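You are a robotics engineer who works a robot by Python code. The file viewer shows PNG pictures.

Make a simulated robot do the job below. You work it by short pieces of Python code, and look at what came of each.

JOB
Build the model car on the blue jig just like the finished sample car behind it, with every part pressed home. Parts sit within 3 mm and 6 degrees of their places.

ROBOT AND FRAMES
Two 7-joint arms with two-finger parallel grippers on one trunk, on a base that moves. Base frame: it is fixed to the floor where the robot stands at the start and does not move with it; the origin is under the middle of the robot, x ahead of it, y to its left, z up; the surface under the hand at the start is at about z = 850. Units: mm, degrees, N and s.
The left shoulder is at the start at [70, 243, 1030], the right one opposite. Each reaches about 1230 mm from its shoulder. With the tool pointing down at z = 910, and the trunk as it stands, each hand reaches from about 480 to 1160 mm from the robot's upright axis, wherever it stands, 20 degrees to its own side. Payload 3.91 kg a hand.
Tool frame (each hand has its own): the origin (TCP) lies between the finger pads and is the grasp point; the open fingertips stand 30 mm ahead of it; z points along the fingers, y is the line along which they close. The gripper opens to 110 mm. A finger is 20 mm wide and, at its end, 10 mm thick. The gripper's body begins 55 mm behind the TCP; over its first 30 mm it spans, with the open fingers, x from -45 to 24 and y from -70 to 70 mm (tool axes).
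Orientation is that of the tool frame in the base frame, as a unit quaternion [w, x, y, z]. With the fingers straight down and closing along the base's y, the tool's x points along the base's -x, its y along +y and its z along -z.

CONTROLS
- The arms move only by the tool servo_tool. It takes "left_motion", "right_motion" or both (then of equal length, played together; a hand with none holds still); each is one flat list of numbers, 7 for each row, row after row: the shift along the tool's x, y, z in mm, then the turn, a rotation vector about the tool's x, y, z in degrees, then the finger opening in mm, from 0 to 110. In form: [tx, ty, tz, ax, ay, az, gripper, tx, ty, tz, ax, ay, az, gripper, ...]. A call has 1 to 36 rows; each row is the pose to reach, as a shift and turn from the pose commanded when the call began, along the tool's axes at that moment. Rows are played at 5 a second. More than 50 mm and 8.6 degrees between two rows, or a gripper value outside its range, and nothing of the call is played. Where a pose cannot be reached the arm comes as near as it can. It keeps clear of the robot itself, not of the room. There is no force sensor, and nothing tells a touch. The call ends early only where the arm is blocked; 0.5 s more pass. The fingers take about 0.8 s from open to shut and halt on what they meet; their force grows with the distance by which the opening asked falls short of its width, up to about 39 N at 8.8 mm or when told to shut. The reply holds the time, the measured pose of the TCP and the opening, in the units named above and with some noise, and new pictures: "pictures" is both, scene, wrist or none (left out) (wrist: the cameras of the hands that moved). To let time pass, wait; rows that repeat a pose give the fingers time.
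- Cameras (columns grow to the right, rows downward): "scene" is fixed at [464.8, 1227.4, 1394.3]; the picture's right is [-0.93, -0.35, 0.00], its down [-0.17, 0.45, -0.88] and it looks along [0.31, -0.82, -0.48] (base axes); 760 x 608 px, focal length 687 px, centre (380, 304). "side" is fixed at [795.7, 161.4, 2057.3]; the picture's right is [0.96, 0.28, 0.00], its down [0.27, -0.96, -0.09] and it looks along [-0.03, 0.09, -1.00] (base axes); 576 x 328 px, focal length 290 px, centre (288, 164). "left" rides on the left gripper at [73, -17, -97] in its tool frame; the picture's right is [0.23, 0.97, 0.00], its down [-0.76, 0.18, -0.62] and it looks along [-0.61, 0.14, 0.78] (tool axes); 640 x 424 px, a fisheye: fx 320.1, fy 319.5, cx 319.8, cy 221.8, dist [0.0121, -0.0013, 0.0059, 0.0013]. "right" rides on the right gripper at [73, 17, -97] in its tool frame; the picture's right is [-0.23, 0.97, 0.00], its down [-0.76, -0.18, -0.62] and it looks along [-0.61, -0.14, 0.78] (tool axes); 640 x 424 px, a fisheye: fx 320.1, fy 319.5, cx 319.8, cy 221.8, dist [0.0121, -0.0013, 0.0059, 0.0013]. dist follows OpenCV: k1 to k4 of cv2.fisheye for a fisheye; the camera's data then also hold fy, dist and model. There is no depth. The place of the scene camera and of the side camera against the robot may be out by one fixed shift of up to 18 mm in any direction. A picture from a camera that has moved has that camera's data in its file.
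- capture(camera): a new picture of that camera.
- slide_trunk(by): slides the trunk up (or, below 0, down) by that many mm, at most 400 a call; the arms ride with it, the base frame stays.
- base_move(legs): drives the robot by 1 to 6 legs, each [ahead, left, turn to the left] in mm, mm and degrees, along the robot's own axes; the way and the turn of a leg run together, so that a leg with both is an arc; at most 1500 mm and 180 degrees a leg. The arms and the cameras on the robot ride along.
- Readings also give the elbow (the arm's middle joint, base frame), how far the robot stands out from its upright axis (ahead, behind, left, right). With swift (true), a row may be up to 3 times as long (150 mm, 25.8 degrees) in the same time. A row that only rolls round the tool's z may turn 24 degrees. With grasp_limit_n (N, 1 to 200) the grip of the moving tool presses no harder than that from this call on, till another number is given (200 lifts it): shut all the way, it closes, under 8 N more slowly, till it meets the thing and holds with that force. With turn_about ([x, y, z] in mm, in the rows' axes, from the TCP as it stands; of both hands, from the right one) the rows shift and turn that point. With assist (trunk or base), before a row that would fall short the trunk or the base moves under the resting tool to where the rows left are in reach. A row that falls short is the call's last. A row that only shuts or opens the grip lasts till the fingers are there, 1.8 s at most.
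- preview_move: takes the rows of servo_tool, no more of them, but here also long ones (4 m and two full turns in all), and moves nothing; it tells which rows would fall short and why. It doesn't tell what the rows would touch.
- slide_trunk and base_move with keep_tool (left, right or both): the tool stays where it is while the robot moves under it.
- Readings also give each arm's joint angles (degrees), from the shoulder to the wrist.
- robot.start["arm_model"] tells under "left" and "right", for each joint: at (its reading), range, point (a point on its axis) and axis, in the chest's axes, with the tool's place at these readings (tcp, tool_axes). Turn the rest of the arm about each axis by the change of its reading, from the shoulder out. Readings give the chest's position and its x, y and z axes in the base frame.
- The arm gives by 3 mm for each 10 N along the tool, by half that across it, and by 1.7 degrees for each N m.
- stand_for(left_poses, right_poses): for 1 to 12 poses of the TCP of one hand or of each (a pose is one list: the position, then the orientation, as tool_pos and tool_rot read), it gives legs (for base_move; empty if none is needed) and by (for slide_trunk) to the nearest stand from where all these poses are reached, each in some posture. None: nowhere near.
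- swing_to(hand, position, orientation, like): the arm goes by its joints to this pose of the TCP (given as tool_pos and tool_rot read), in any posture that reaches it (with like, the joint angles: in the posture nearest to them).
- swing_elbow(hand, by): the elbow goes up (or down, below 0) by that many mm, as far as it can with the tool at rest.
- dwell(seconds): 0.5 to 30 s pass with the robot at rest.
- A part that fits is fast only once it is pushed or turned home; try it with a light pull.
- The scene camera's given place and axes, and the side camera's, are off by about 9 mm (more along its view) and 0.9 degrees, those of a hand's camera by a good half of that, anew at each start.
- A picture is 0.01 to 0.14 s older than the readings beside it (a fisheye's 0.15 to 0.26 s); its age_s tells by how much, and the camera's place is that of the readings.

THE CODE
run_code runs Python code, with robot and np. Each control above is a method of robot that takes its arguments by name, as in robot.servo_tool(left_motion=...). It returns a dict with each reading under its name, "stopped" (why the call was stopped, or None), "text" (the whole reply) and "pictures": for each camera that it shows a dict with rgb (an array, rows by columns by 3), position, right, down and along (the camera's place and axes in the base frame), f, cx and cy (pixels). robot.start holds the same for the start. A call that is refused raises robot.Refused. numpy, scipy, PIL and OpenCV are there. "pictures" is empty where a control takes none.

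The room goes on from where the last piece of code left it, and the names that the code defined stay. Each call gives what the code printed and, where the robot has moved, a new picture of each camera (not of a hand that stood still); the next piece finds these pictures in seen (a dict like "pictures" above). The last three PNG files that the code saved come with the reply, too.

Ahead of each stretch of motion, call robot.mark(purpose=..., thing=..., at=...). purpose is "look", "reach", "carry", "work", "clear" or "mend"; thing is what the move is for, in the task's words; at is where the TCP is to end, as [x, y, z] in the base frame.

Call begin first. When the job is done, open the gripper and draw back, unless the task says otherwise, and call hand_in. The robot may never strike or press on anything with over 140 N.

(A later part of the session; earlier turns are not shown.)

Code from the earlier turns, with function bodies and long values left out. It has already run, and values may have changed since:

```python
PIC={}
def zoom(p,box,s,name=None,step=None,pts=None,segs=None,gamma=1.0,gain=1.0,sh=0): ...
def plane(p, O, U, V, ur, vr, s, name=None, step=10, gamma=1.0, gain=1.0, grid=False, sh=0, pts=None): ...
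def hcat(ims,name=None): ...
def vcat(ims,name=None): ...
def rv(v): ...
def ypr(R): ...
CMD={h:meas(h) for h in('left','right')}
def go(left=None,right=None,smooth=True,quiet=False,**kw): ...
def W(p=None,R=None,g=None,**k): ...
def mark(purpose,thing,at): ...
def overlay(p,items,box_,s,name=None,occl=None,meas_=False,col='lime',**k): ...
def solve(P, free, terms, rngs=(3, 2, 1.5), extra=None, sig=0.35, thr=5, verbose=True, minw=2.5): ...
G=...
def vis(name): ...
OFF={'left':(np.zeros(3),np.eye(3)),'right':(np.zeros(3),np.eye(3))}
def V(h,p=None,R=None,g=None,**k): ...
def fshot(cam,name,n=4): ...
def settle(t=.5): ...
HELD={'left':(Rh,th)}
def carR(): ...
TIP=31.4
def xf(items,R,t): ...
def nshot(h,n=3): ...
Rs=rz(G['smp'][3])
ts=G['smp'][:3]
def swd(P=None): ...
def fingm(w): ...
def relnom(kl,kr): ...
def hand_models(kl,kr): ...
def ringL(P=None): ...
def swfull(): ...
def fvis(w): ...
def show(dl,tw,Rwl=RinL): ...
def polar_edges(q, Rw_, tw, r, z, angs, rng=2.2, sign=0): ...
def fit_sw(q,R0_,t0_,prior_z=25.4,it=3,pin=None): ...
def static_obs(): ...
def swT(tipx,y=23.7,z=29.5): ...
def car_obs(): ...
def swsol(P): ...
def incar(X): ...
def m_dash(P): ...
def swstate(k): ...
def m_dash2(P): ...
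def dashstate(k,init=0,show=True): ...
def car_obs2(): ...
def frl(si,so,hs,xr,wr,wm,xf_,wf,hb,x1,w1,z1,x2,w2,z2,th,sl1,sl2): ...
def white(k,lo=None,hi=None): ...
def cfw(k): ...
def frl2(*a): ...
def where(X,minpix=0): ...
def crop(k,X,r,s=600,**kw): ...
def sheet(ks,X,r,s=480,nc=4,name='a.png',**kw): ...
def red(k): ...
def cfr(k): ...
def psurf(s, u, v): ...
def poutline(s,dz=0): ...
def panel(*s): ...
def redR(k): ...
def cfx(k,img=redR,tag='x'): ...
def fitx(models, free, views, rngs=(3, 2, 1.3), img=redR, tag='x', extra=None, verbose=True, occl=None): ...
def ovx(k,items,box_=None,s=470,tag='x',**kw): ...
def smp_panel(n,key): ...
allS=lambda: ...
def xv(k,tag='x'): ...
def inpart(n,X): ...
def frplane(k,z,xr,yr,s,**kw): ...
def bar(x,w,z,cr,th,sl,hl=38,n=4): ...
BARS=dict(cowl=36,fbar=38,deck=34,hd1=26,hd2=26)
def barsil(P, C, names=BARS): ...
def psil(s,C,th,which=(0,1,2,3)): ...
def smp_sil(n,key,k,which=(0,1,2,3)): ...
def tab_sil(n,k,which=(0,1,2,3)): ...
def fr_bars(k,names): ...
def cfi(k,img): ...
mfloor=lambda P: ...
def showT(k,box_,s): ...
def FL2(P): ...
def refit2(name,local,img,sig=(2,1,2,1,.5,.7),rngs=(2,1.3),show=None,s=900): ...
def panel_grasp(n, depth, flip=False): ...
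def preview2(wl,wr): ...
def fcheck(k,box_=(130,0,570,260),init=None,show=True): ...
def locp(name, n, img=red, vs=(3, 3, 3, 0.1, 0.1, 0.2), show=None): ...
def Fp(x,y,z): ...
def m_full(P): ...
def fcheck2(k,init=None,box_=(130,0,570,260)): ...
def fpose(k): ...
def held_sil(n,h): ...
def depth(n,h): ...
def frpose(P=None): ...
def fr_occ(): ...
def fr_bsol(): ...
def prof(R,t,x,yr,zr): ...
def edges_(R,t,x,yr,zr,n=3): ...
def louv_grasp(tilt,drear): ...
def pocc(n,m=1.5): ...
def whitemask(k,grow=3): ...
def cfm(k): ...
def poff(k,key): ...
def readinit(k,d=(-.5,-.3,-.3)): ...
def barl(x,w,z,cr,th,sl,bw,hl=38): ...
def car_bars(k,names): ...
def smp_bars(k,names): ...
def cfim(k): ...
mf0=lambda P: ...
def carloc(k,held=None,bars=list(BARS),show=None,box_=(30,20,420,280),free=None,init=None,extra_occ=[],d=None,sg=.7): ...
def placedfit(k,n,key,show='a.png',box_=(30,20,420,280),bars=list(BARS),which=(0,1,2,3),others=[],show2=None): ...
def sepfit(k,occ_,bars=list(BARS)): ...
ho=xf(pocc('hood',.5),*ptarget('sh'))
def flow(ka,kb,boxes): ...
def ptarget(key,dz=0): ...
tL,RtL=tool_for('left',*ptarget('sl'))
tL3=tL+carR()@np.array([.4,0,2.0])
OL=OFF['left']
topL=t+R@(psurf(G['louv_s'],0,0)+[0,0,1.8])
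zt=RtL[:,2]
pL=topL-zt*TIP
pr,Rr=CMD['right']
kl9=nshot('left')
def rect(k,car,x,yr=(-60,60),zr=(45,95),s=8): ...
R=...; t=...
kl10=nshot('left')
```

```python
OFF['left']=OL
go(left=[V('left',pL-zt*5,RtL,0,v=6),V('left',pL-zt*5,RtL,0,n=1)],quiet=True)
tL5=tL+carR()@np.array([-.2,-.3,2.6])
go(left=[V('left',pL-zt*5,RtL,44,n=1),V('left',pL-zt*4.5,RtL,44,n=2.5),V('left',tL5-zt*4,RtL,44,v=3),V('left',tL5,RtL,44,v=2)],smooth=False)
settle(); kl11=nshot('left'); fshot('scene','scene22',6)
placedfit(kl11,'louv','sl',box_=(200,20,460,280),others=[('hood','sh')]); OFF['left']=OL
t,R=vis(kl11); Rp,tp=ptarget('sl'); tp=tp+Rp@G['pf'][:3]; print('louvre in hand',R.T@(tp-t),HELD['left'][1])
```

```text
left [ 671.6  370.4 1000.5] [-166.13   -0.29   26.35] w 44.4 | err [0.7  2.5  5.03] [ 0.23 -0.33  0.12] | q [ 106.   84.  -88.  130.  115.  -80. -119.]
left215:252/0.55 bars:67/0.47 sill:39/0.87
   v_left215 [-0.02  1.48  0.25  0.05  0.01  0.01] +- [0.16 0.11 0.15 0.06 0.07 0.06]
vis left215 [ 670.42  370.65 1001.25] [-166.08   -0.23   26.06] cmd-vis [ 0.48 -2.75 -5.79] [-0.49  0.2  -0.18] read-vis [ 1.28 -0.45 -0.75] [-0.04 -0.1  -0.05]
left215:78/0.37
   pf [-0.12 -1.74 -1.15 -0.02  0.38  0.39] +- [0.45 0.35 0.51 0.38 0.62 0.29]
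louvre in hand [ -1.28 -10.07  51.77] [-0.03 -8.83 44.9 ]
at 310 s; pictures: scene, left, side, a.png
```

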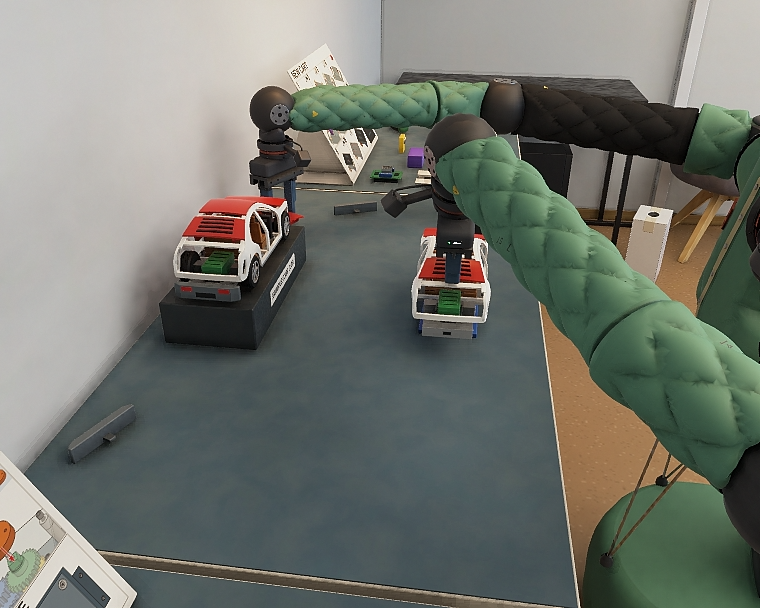

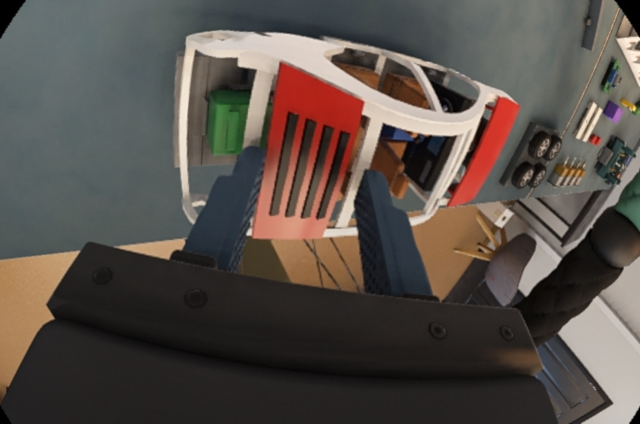

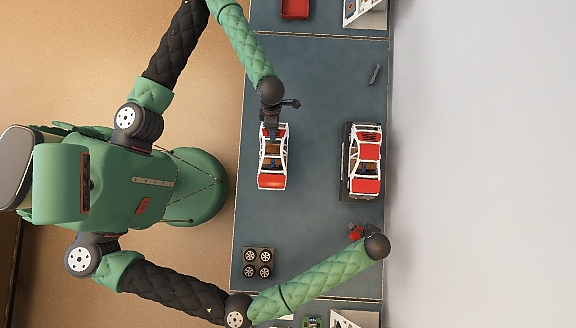

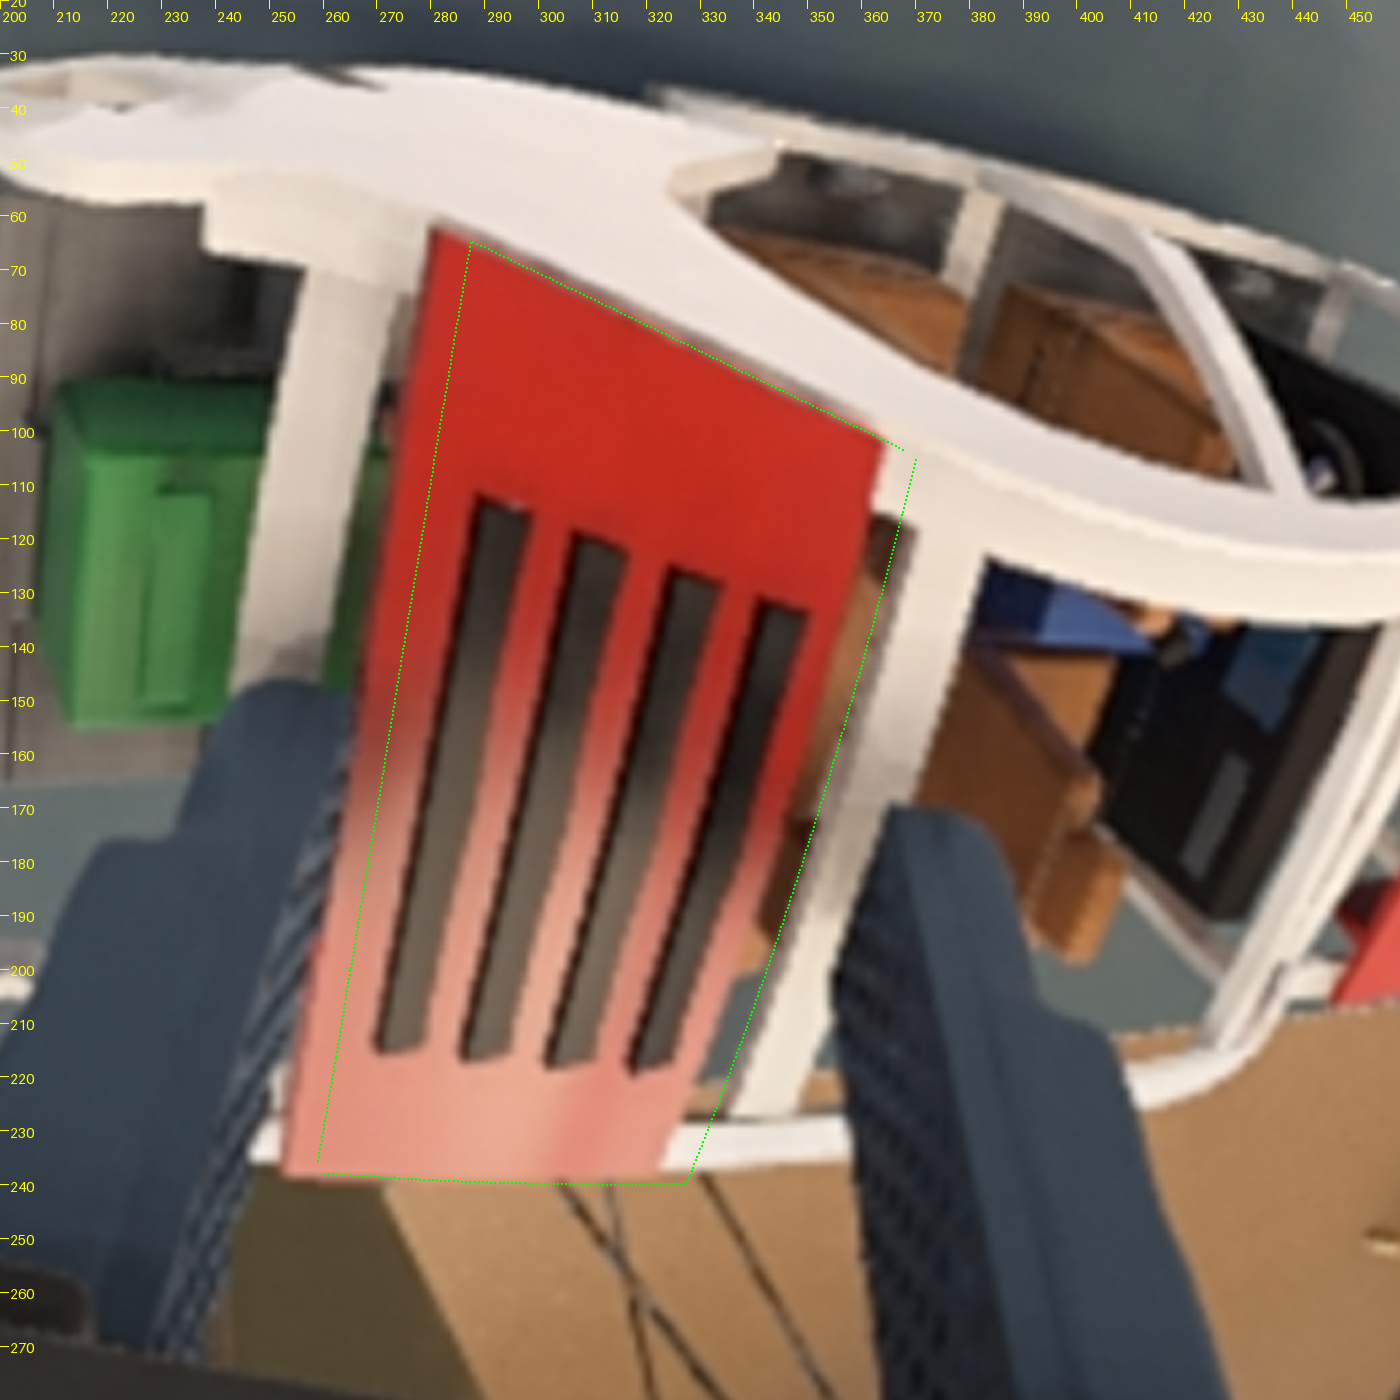

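```python
OFF['left']=OL
mark('mend','louvre',tL5-zt*9)
go(left=[V('left',tL5-zt*9-RtL[:,1]*2,RtL,44,v=4)])
settle(); kl12=nshot('left',6); fshot('scene','scene23',8)
def placedfit(k,n,key,show='a.png',box_=(30,20,420,280),bars=list(BARS),which=(0,1,2,3),others=[],show2=None,init=np.zeros(6)):
    R,t=ptarget(key); init=np.array(init,float); carloc(k,None,bars=bars,extra_occ=xf(pocc(n,.5),R,t+R@init[:3])+sum([xf(pocc(a,.5),*ptarget(b)) for a,b in others],[]),show=show2,box_=box_)
    p=PIC[k]; C=(p['position']-t)@R; G['pf']=init.copy()
    m=lambda P:xf(psil(P[n+'_s'],C,P['pth'][0],which),R@rv(P['pf'][3:]),t+R@P['pf'][:3])
    q=dict(p,rgbf=red(k)); solve(G,{'pf':((2,2,2,.5,.7,1),init)},[(k,lambda P:q,m,True)],(4,2.5,1.3))
    if show: overlay(p,m(G),box_,1400,show,gamma=.9)
placedfit(kl12,'louv','sl',box_=(200,20,460,280),others=[('hood','sh')],init=(-5,-1,-1,0,0,0)); OFF['left']=OL
vcat([hcat([rect('scene23',1,-103),rect('scene23',0,-103)]),hcat([zoom(PIC['leftA'],(440,90,560,150),8,gamma=1.3),zoom(PIC['leftB'],(500,175,590,235),8,gamma=1.3)])],'b.png')
```

```text
left [ 669.6  374.1 1005.2] [-166.18   -0.04   26.57] w 44.1 | err [0.07 0.59 2.55] [-0.05 -0.14  0.08] | q [ 107.   85.  -88.  130.  116.  -80. -119.]
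left216:244/0.55 bars:72/0.39 sill:36/0.78
   v_left216 [0.01 0.31 1.12 0.06 0.01 0.01] +- [0.17 0.11 0.14 0.05 0.07 0.06]
vis left216 [ 669.14  374.67 1005.78] [-166.13   -0.15   26.3 ] cmd-vis [ 0.4  -1.16 -3.13] [-0.23  0.18 -0.12] read-vis [ 0.46 -0.37 -0.48] [-0.28  0.04 -0.05]
left216:149/0.31
   pf [-4.09 -0.85 -0.91 -0.16  0.86 -0.34] +- [0.24 0.15 0.22 0.23 0.62 0.15]
at 311 s; pictures: scene, left, side, a.png, b.png
```

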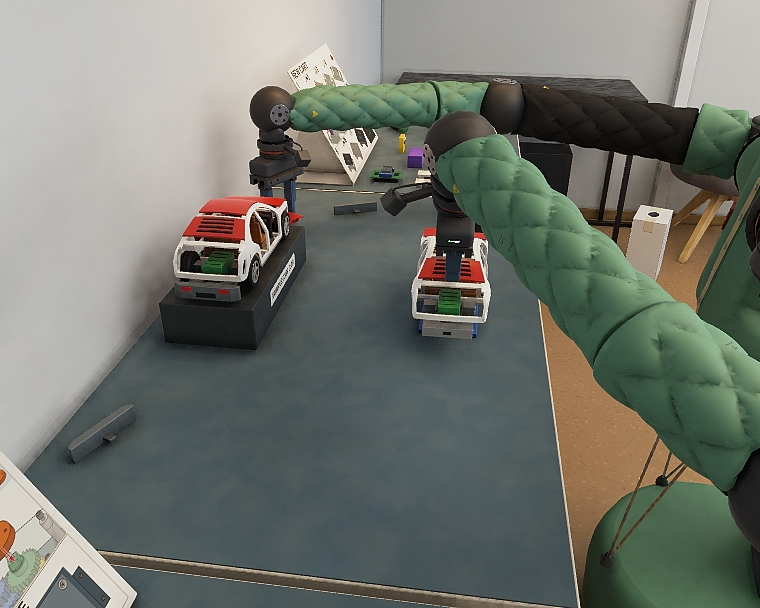

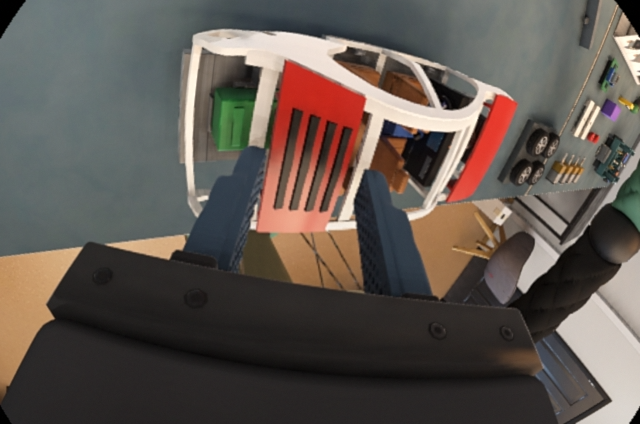

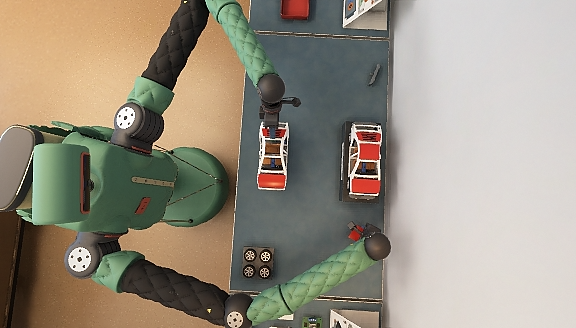

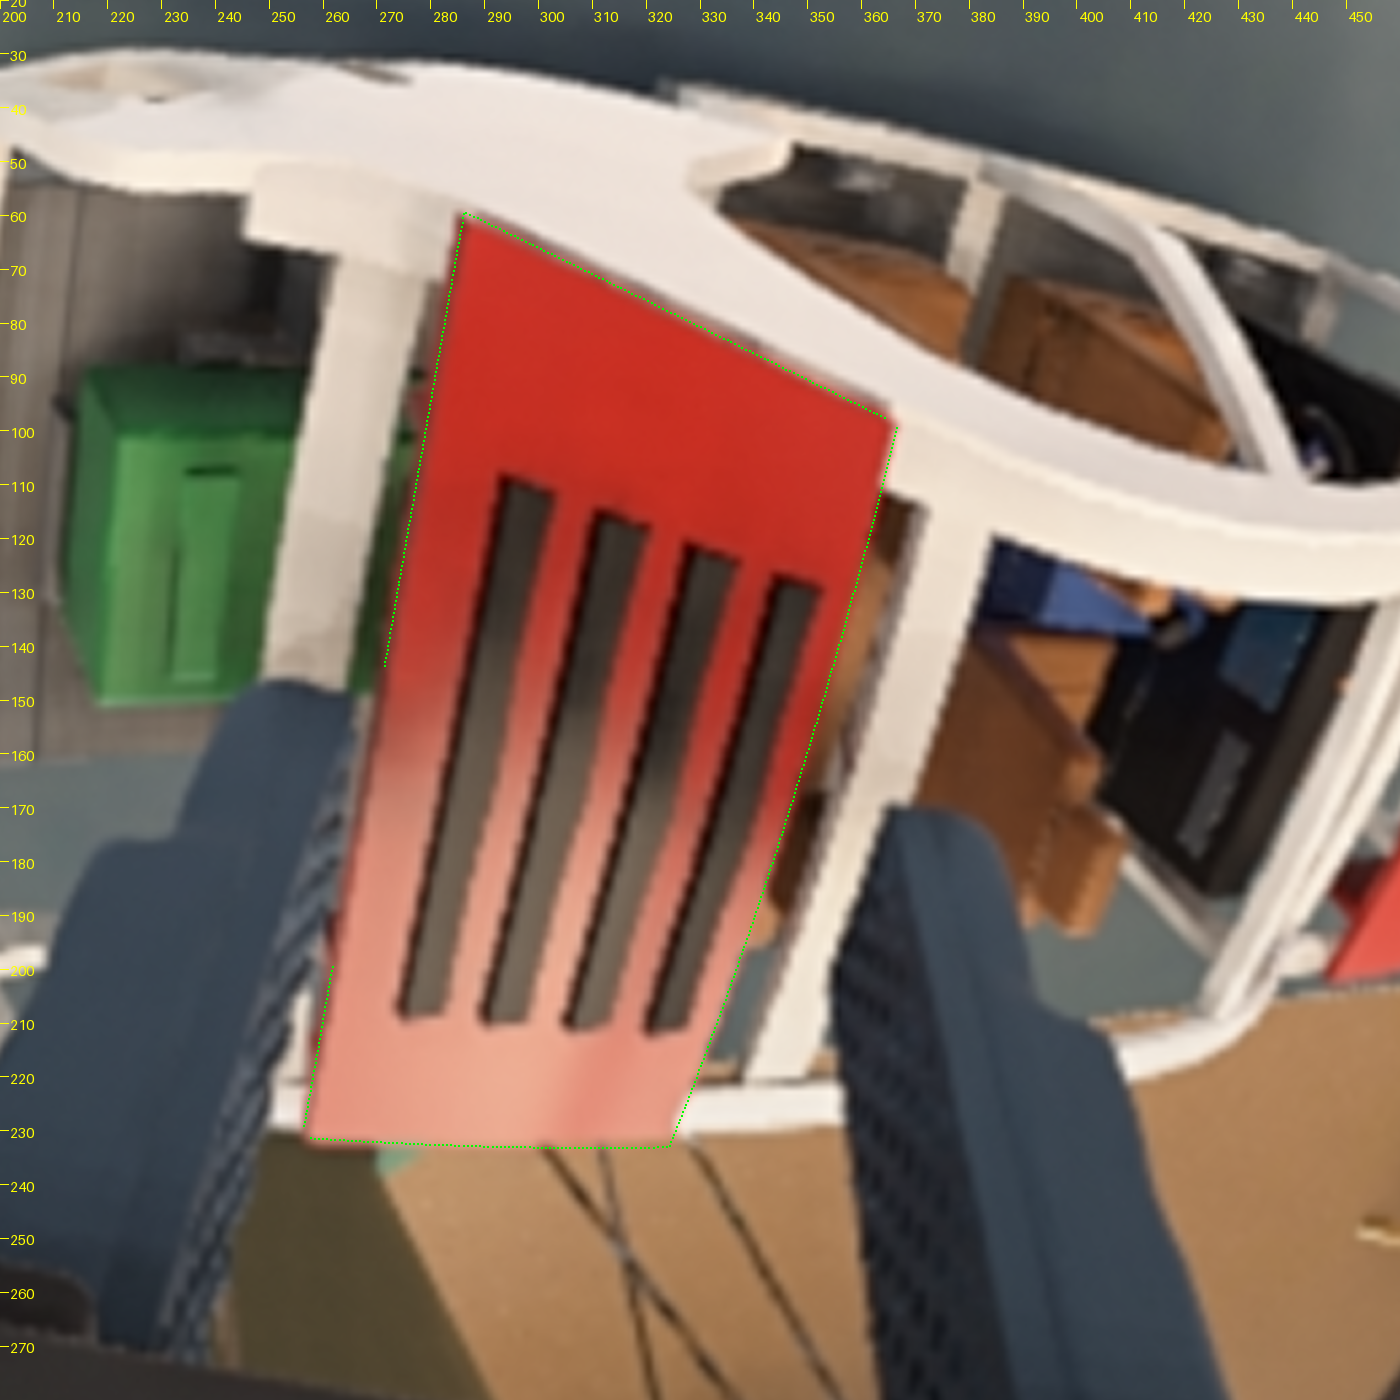

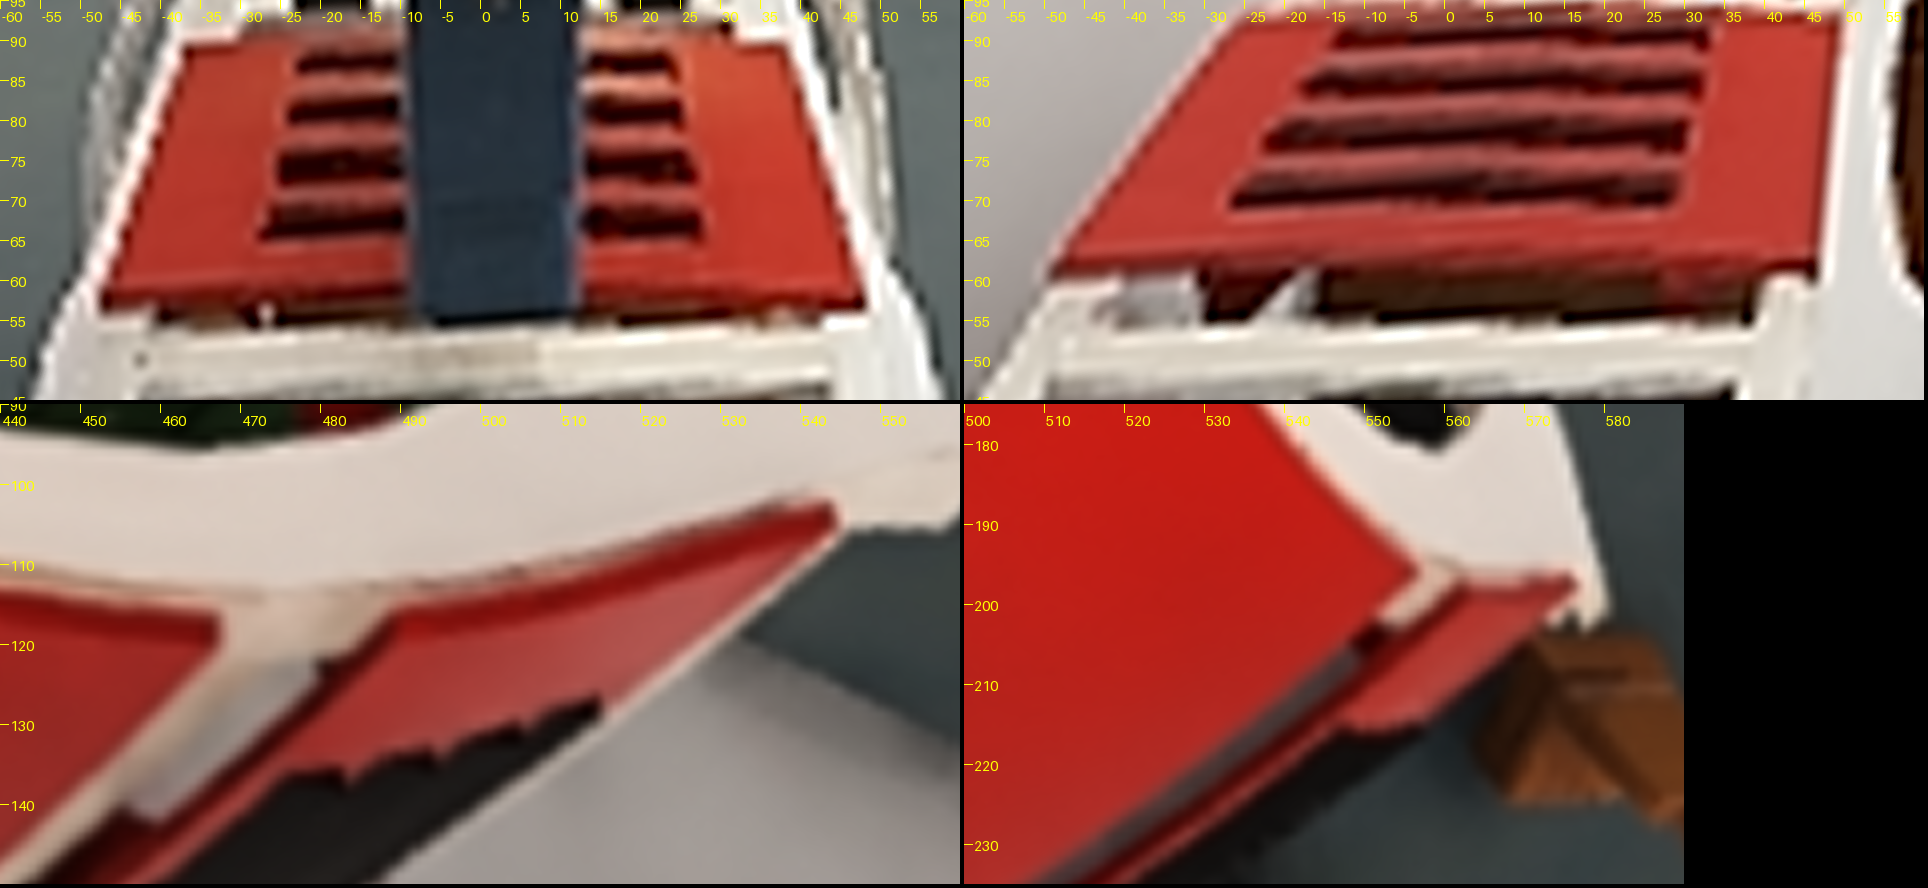

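```python
OFF['left']=(np.array([.3,-1.1,-2.7]),rv([-.1,.15,-.1])); OL=OFF['left']
R,t=ptarget('sl'); tD=t+R@np.array([-4.09,-.85,-.91])
gl,gR,wd,df=louv_grasp(27,2.9); gD,RgD=tD+R@gl,R@gR; print(gD,ypr(RgD),df)
Rf_,tf_=frpose()
for sgn in(-1,1):
    for yy in(18.7,28.7): print(sgn,(gD+RgD@np.array([0,sgn*yy,TIP])-tf_)@Rf_)
mark('mend','louvre',gD)
go(left=[V('left',gD-RgD[:,2]*5,RgD,44,v=2.5),V('left',gD,RgD,44,v=2)])
settle(); kl13=nshot('left')
placedfit(kl13,'louv','sl',box_=(200,20,460,280),others=[('hood','sh')],init=(-4,-1,-1,0,0,0)); OFF['left']=OL
def inhand(k,n,key):
    t,R=vis(k); Rp,tp=ptarget(key); tp=tp+Rp@G['pf'][:3]; Rp=Rp@rv(G['pf'][3:]); HELD[PIC[k]['cam']]=(R.T@Rp,R.T@(tp-t)); print('edges in hand',depth(n,PIC[k]['cam']))
inhand(kl13,'louv','sl')
```

```text
[669.45 373.77 995.85] [-166.07   -0.02   27.02] 4.171286176220918
-1 [-106.23   -0.85   57.23]
-1 [-115.14   -0.85   52.69]
1 [-72.91  -0.85  74.21]
1 [-63.99  -0.85  78.75]
left [669.3 373.3 995.9] [-166.15   -0.1    27.05] w 44.0 | err [-0.45  0.63  2.75] [ 0.09 -0.23  0.02] | q [ 106.   85.  -88.  130.  115.  -79. -120.]
left217:310/0.52 bars:71/1.06 sill:37/0.71
   v_left217 [-0.42 -0.06 -0.37  0.06  0.01  0.15] +- [0.15 0.1  0.15 0.06 0.07 0.06]
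vis left217 [668.92 374.55 995.98] [-166.03   -0.04   26.93] cmd-vis [ 0.83 -1.88 -2.84] [-0.19  0.15 -0.15] read-vis [ 0.48 -1.25 -0.08] [ 0.14  0.06 -0.16]
left217:174/0.39
   pf [-3.99 -1.02 -1.44 -0.11  0.92 -0.39] +- [0.24 0.15 0.21 0.23 0.6  0.15]
edges in hand [array([  0.27, -17.26,  29.42]), array([ 0.06, 19.79, 28.69])]
at 313 s; pictures: scene, left, side, a.png
```

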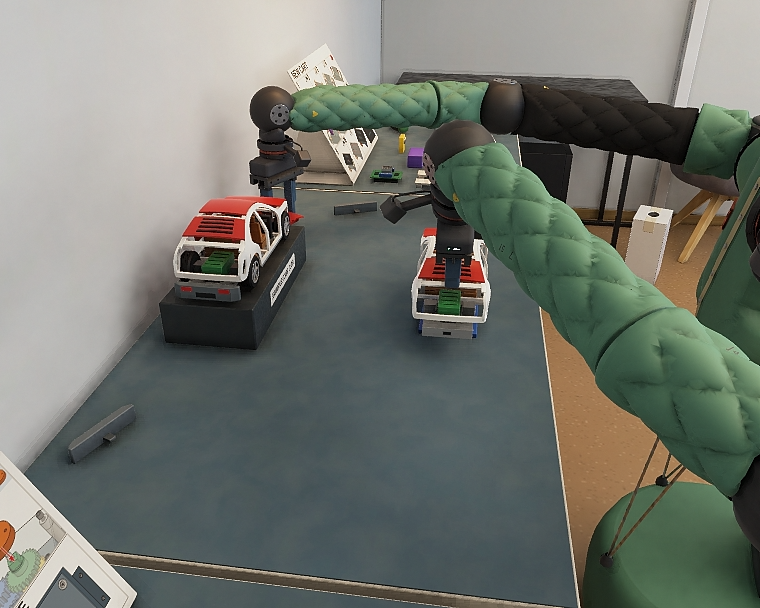

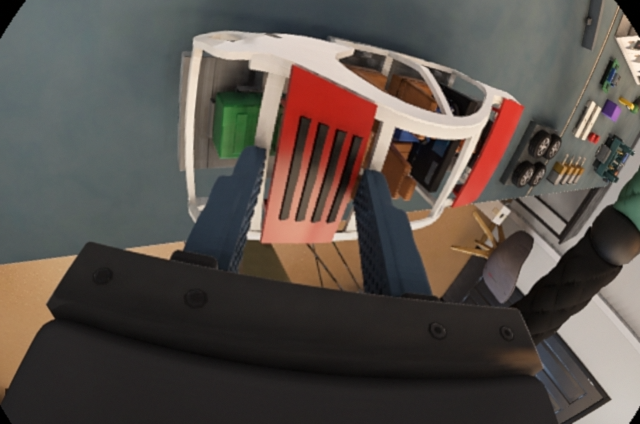

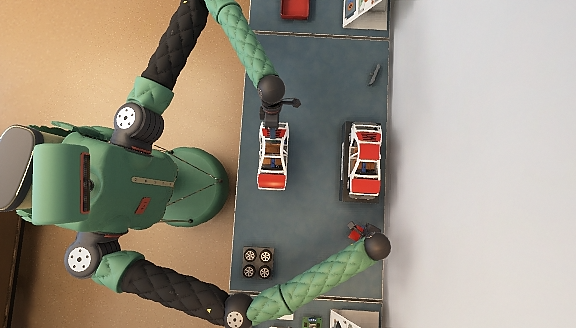

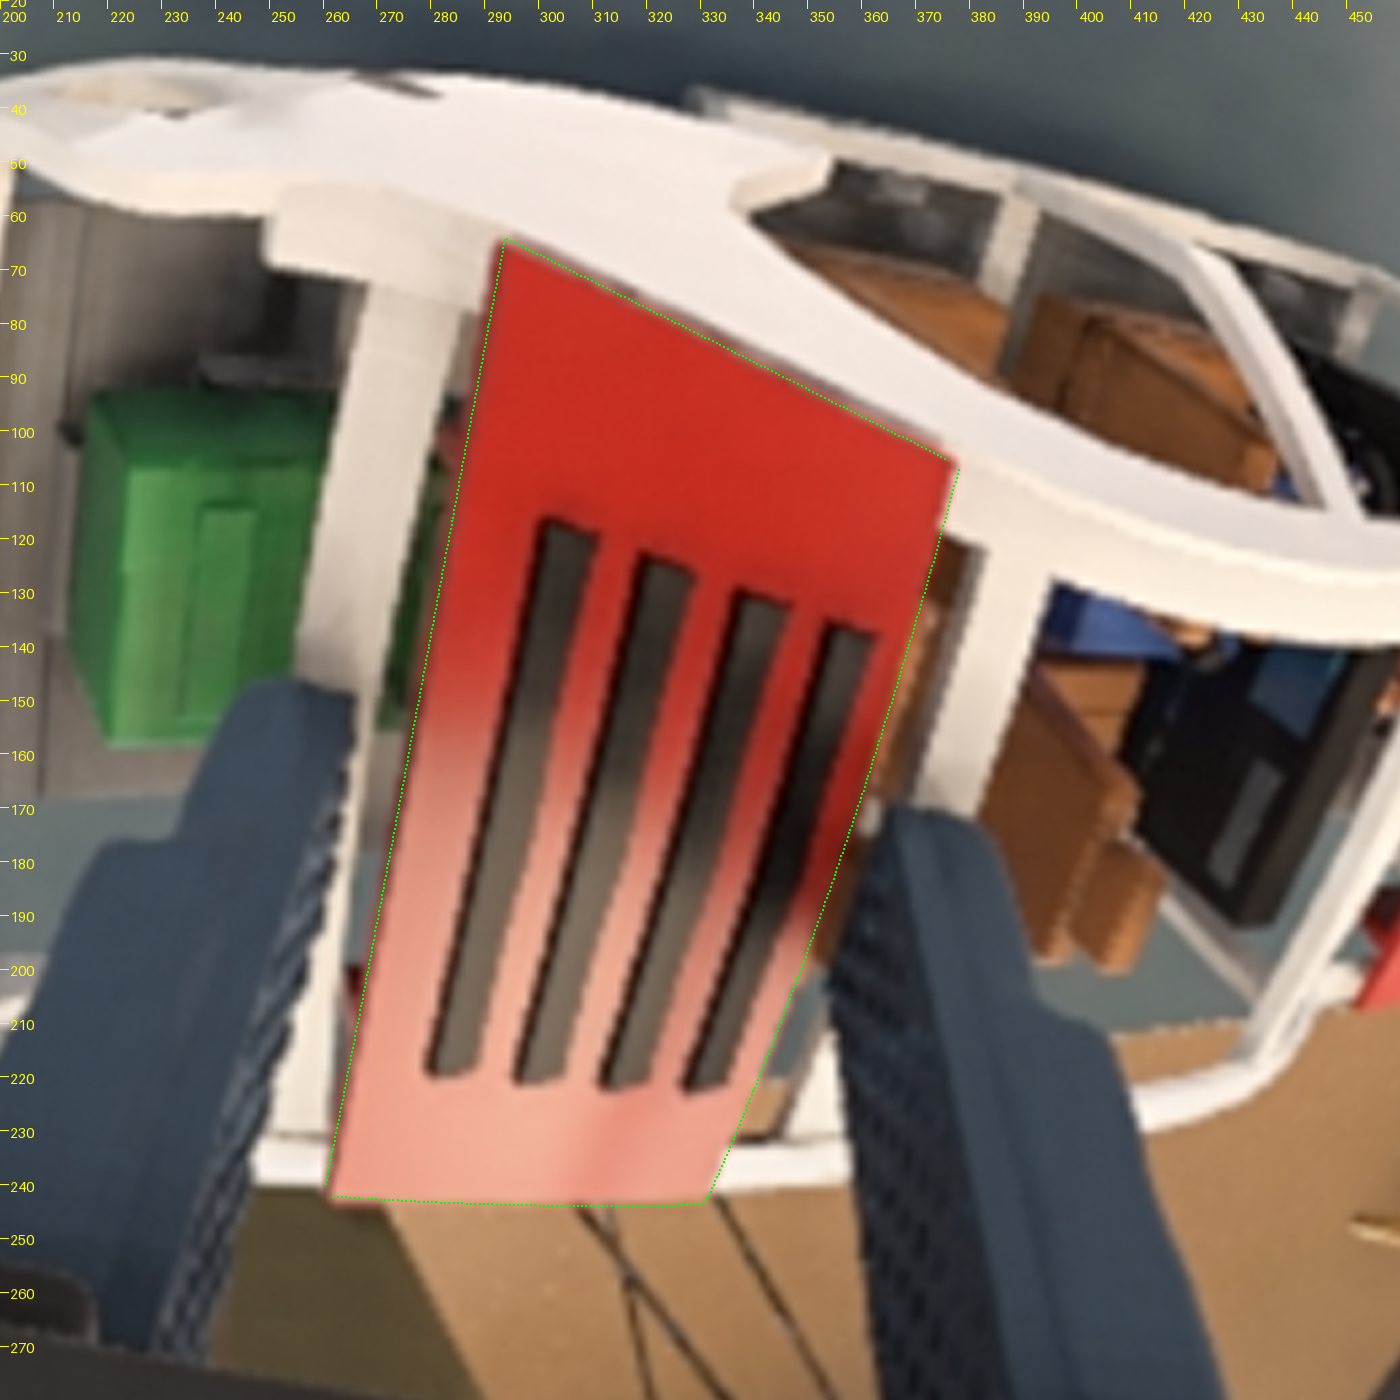

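```python
OFF['left']=OL
gD2=gD+RgD[:,2]*1.3+RgD[:,1]*1.0
go(left=[V('left',gD2,RgD,44,n=2),V('left',gD2,RgD,0,n=1),V('left',gD2,RgD,0,n=3)],smooth=False,grasp_limit_n=25)
settle(); kl14=nshot('left')
LL=held_sil('louv','left'); refit2(kl14,LL,red,sig=(1.5,1.5,1.5,1,1,.5),rngs=(4,2.5,1.3),show=(200,20,460,280),s=1200); print(depth('louv','left'))
carloc(kl14,'louv',extra_occ=ho); poff(kl14,'sl'); OFF['left']=OL
```

```text
left [669.6 372.8 996.1] [-166.06    0.01   26.81] w 37.3 | err [-0.51  1.57  3.66] [ 0.29 -0.07  0.11] | q [ 106.   85.  -88.  130.  116.  -79. -120.]
left218:118/0.24
   h [-0.39 -1.1  -0.08  1.45 -0.07 -0.5 ] +- [0.16 0.18 0.31 0.59 0.25 0.13]
held [-0.27 -9.47 47.22]
[array([ -0.17, -17.9 ,  29.12]), array([-0.05, 19.15, 29.33])]
left218:291/0.53 bars:72/0.79 sill:39/1.07
   v_left218 [-0.33  0.07 -0.1   0.11  0.01  0.11] +- [0.15 0.1  0.16 0.06 0.07 0.06]
vis left218 [669.22 374.18 996.46] [-165.97    0.04   26.87] cmd-vis [ 0.89 -2.95 -4.02] [-0.23  0.05 -0.21] read-vis [ 0.38 -1.38 -0.36] [ 0.06 -0.02 -0.1 ]
panel off target (car axes) [-4.62 -1.27 -1.41] rot [-0.5   2.44  0.08]
at 315 s; pictures: scene, left, side, a.png
```

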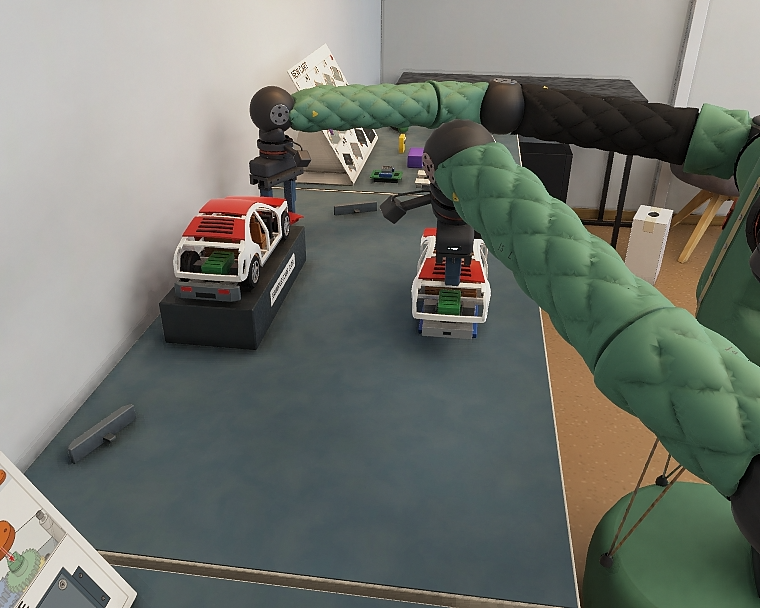

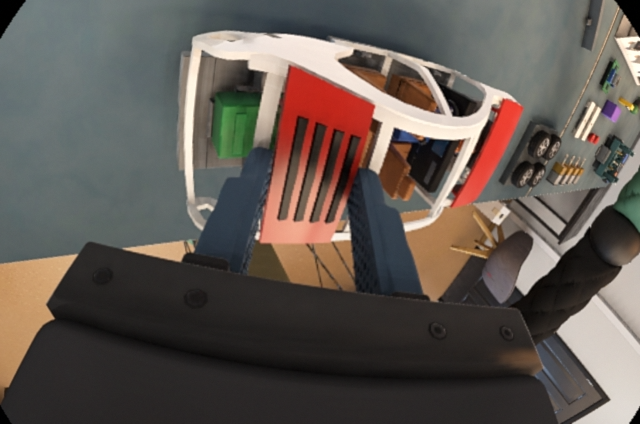

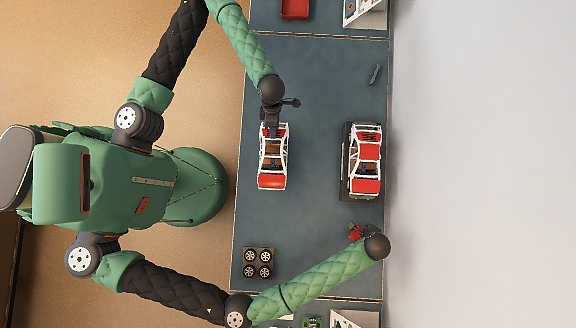

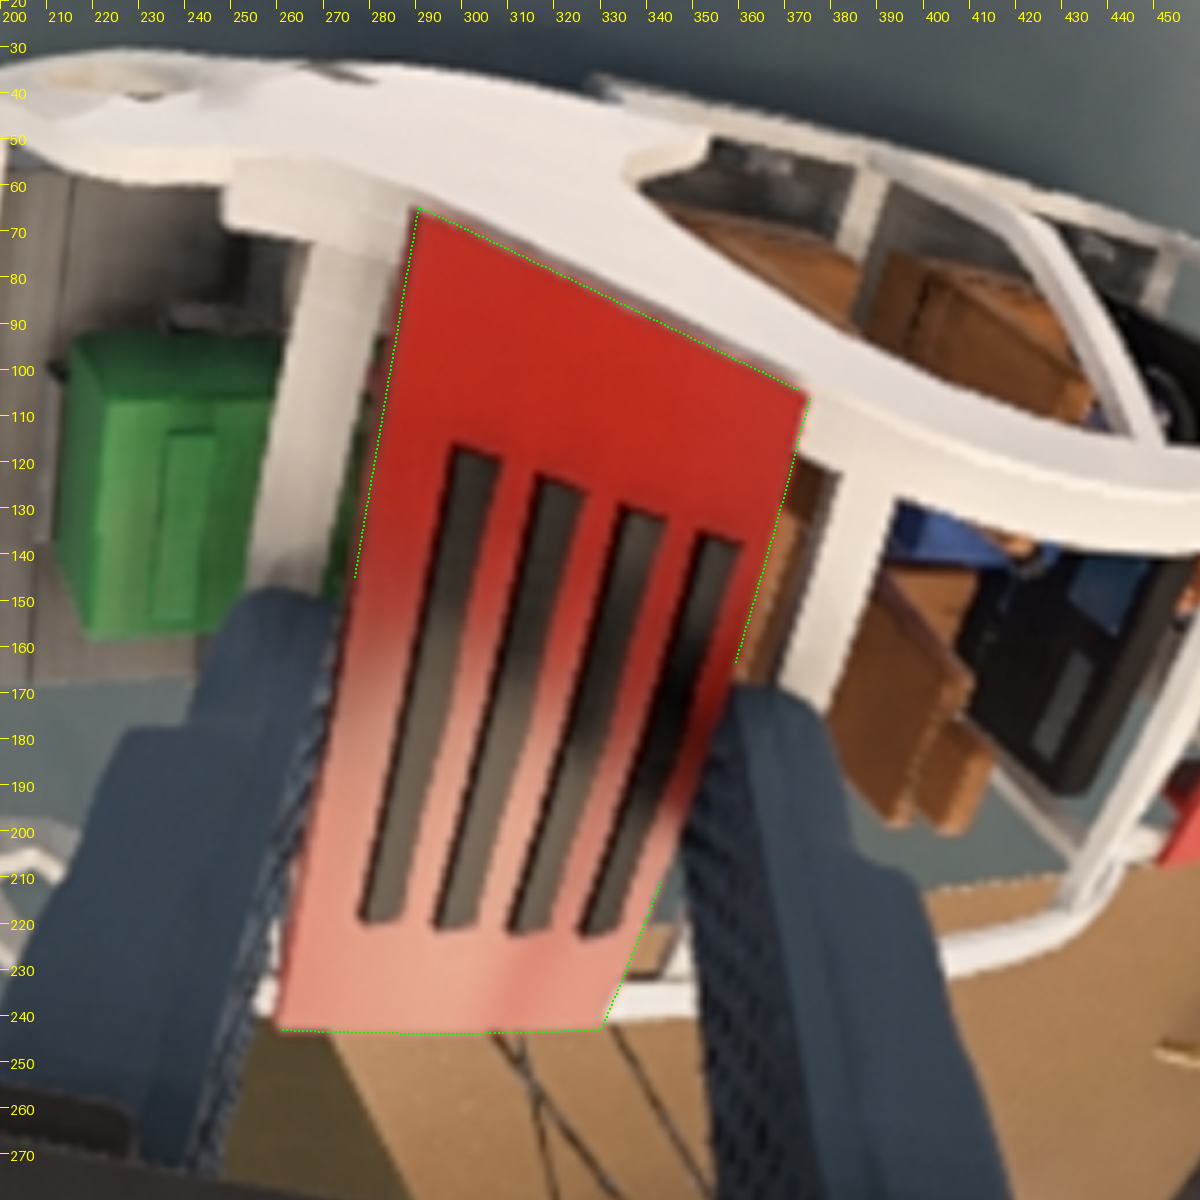

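```python
OFF['left']=OL
tv,Rv_=vis(kl14); Rc=carR()
def Lp(x,y,z): return tv+Rc@(np.array([x,y,z])-np.array([-4.62,-1.27,-1.41]))
go(left=[V('left',Lp(-4.6,-1.1,1.0),RgD,v=1.5),V('left',Lp(-1.8,-.8,3.2),RgD,v=1.5)])
settle(); kl15=nshot('left')
H1=HELD['left']; refit2(kl15,LL,red,sig=(1,1,1,.5,1,.5)); print(depth('louv','left'))
carloc(kl15,'louv',extra_occ=ho,show='a.png',box_=(200,20,460,280)); poff(kl15,'sl'); OL2=OFF['left']; OFF['left']=OL
```

```text
left [ 670.5  371.7 1000. ] [-166.1     0.18   27.24] w 37.3 | err [-0.15  1.25  1.63] [-0.16 -0.01  0.07] | q [ 106.   85.  -87.  130.  116.  -79. -120.]
left219:118/0.17
   h [-0.07 -0.13  0.19  0.27 -0.14 -0.04] +- [0.14 0.13 0.26 0.4  0.22 0.11]
held [-0.33 -9.6  47.41]
[array([ -0.2 , -17.95,  29.27]), array([-0.06, 19.1 , 29.66])]
left219:299/0.49 bars:54/0.43 sill:34/0.87
   v_left219 [ 0.05  0.72  0.21  0.11 -0.02  0.03] +- [0.15 0.09 0.15 0.05 0.07 0.05]
vis left219 [670.46 371.19 999.38] [-166.13    0.14   27.23] cmd-vis [ 0.19 -0.74 -1.01] [ 0.14  0.05 -0.05] read-vis [-0.36 -1.19 -0.48] [-0.02  0.04  0.03]
panel off target (car axes) [-1.17 -0.96  1.37] rot [-0.72  2.35 -0.12]
at 317 s; pictures: scene, left, side, a.png
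```

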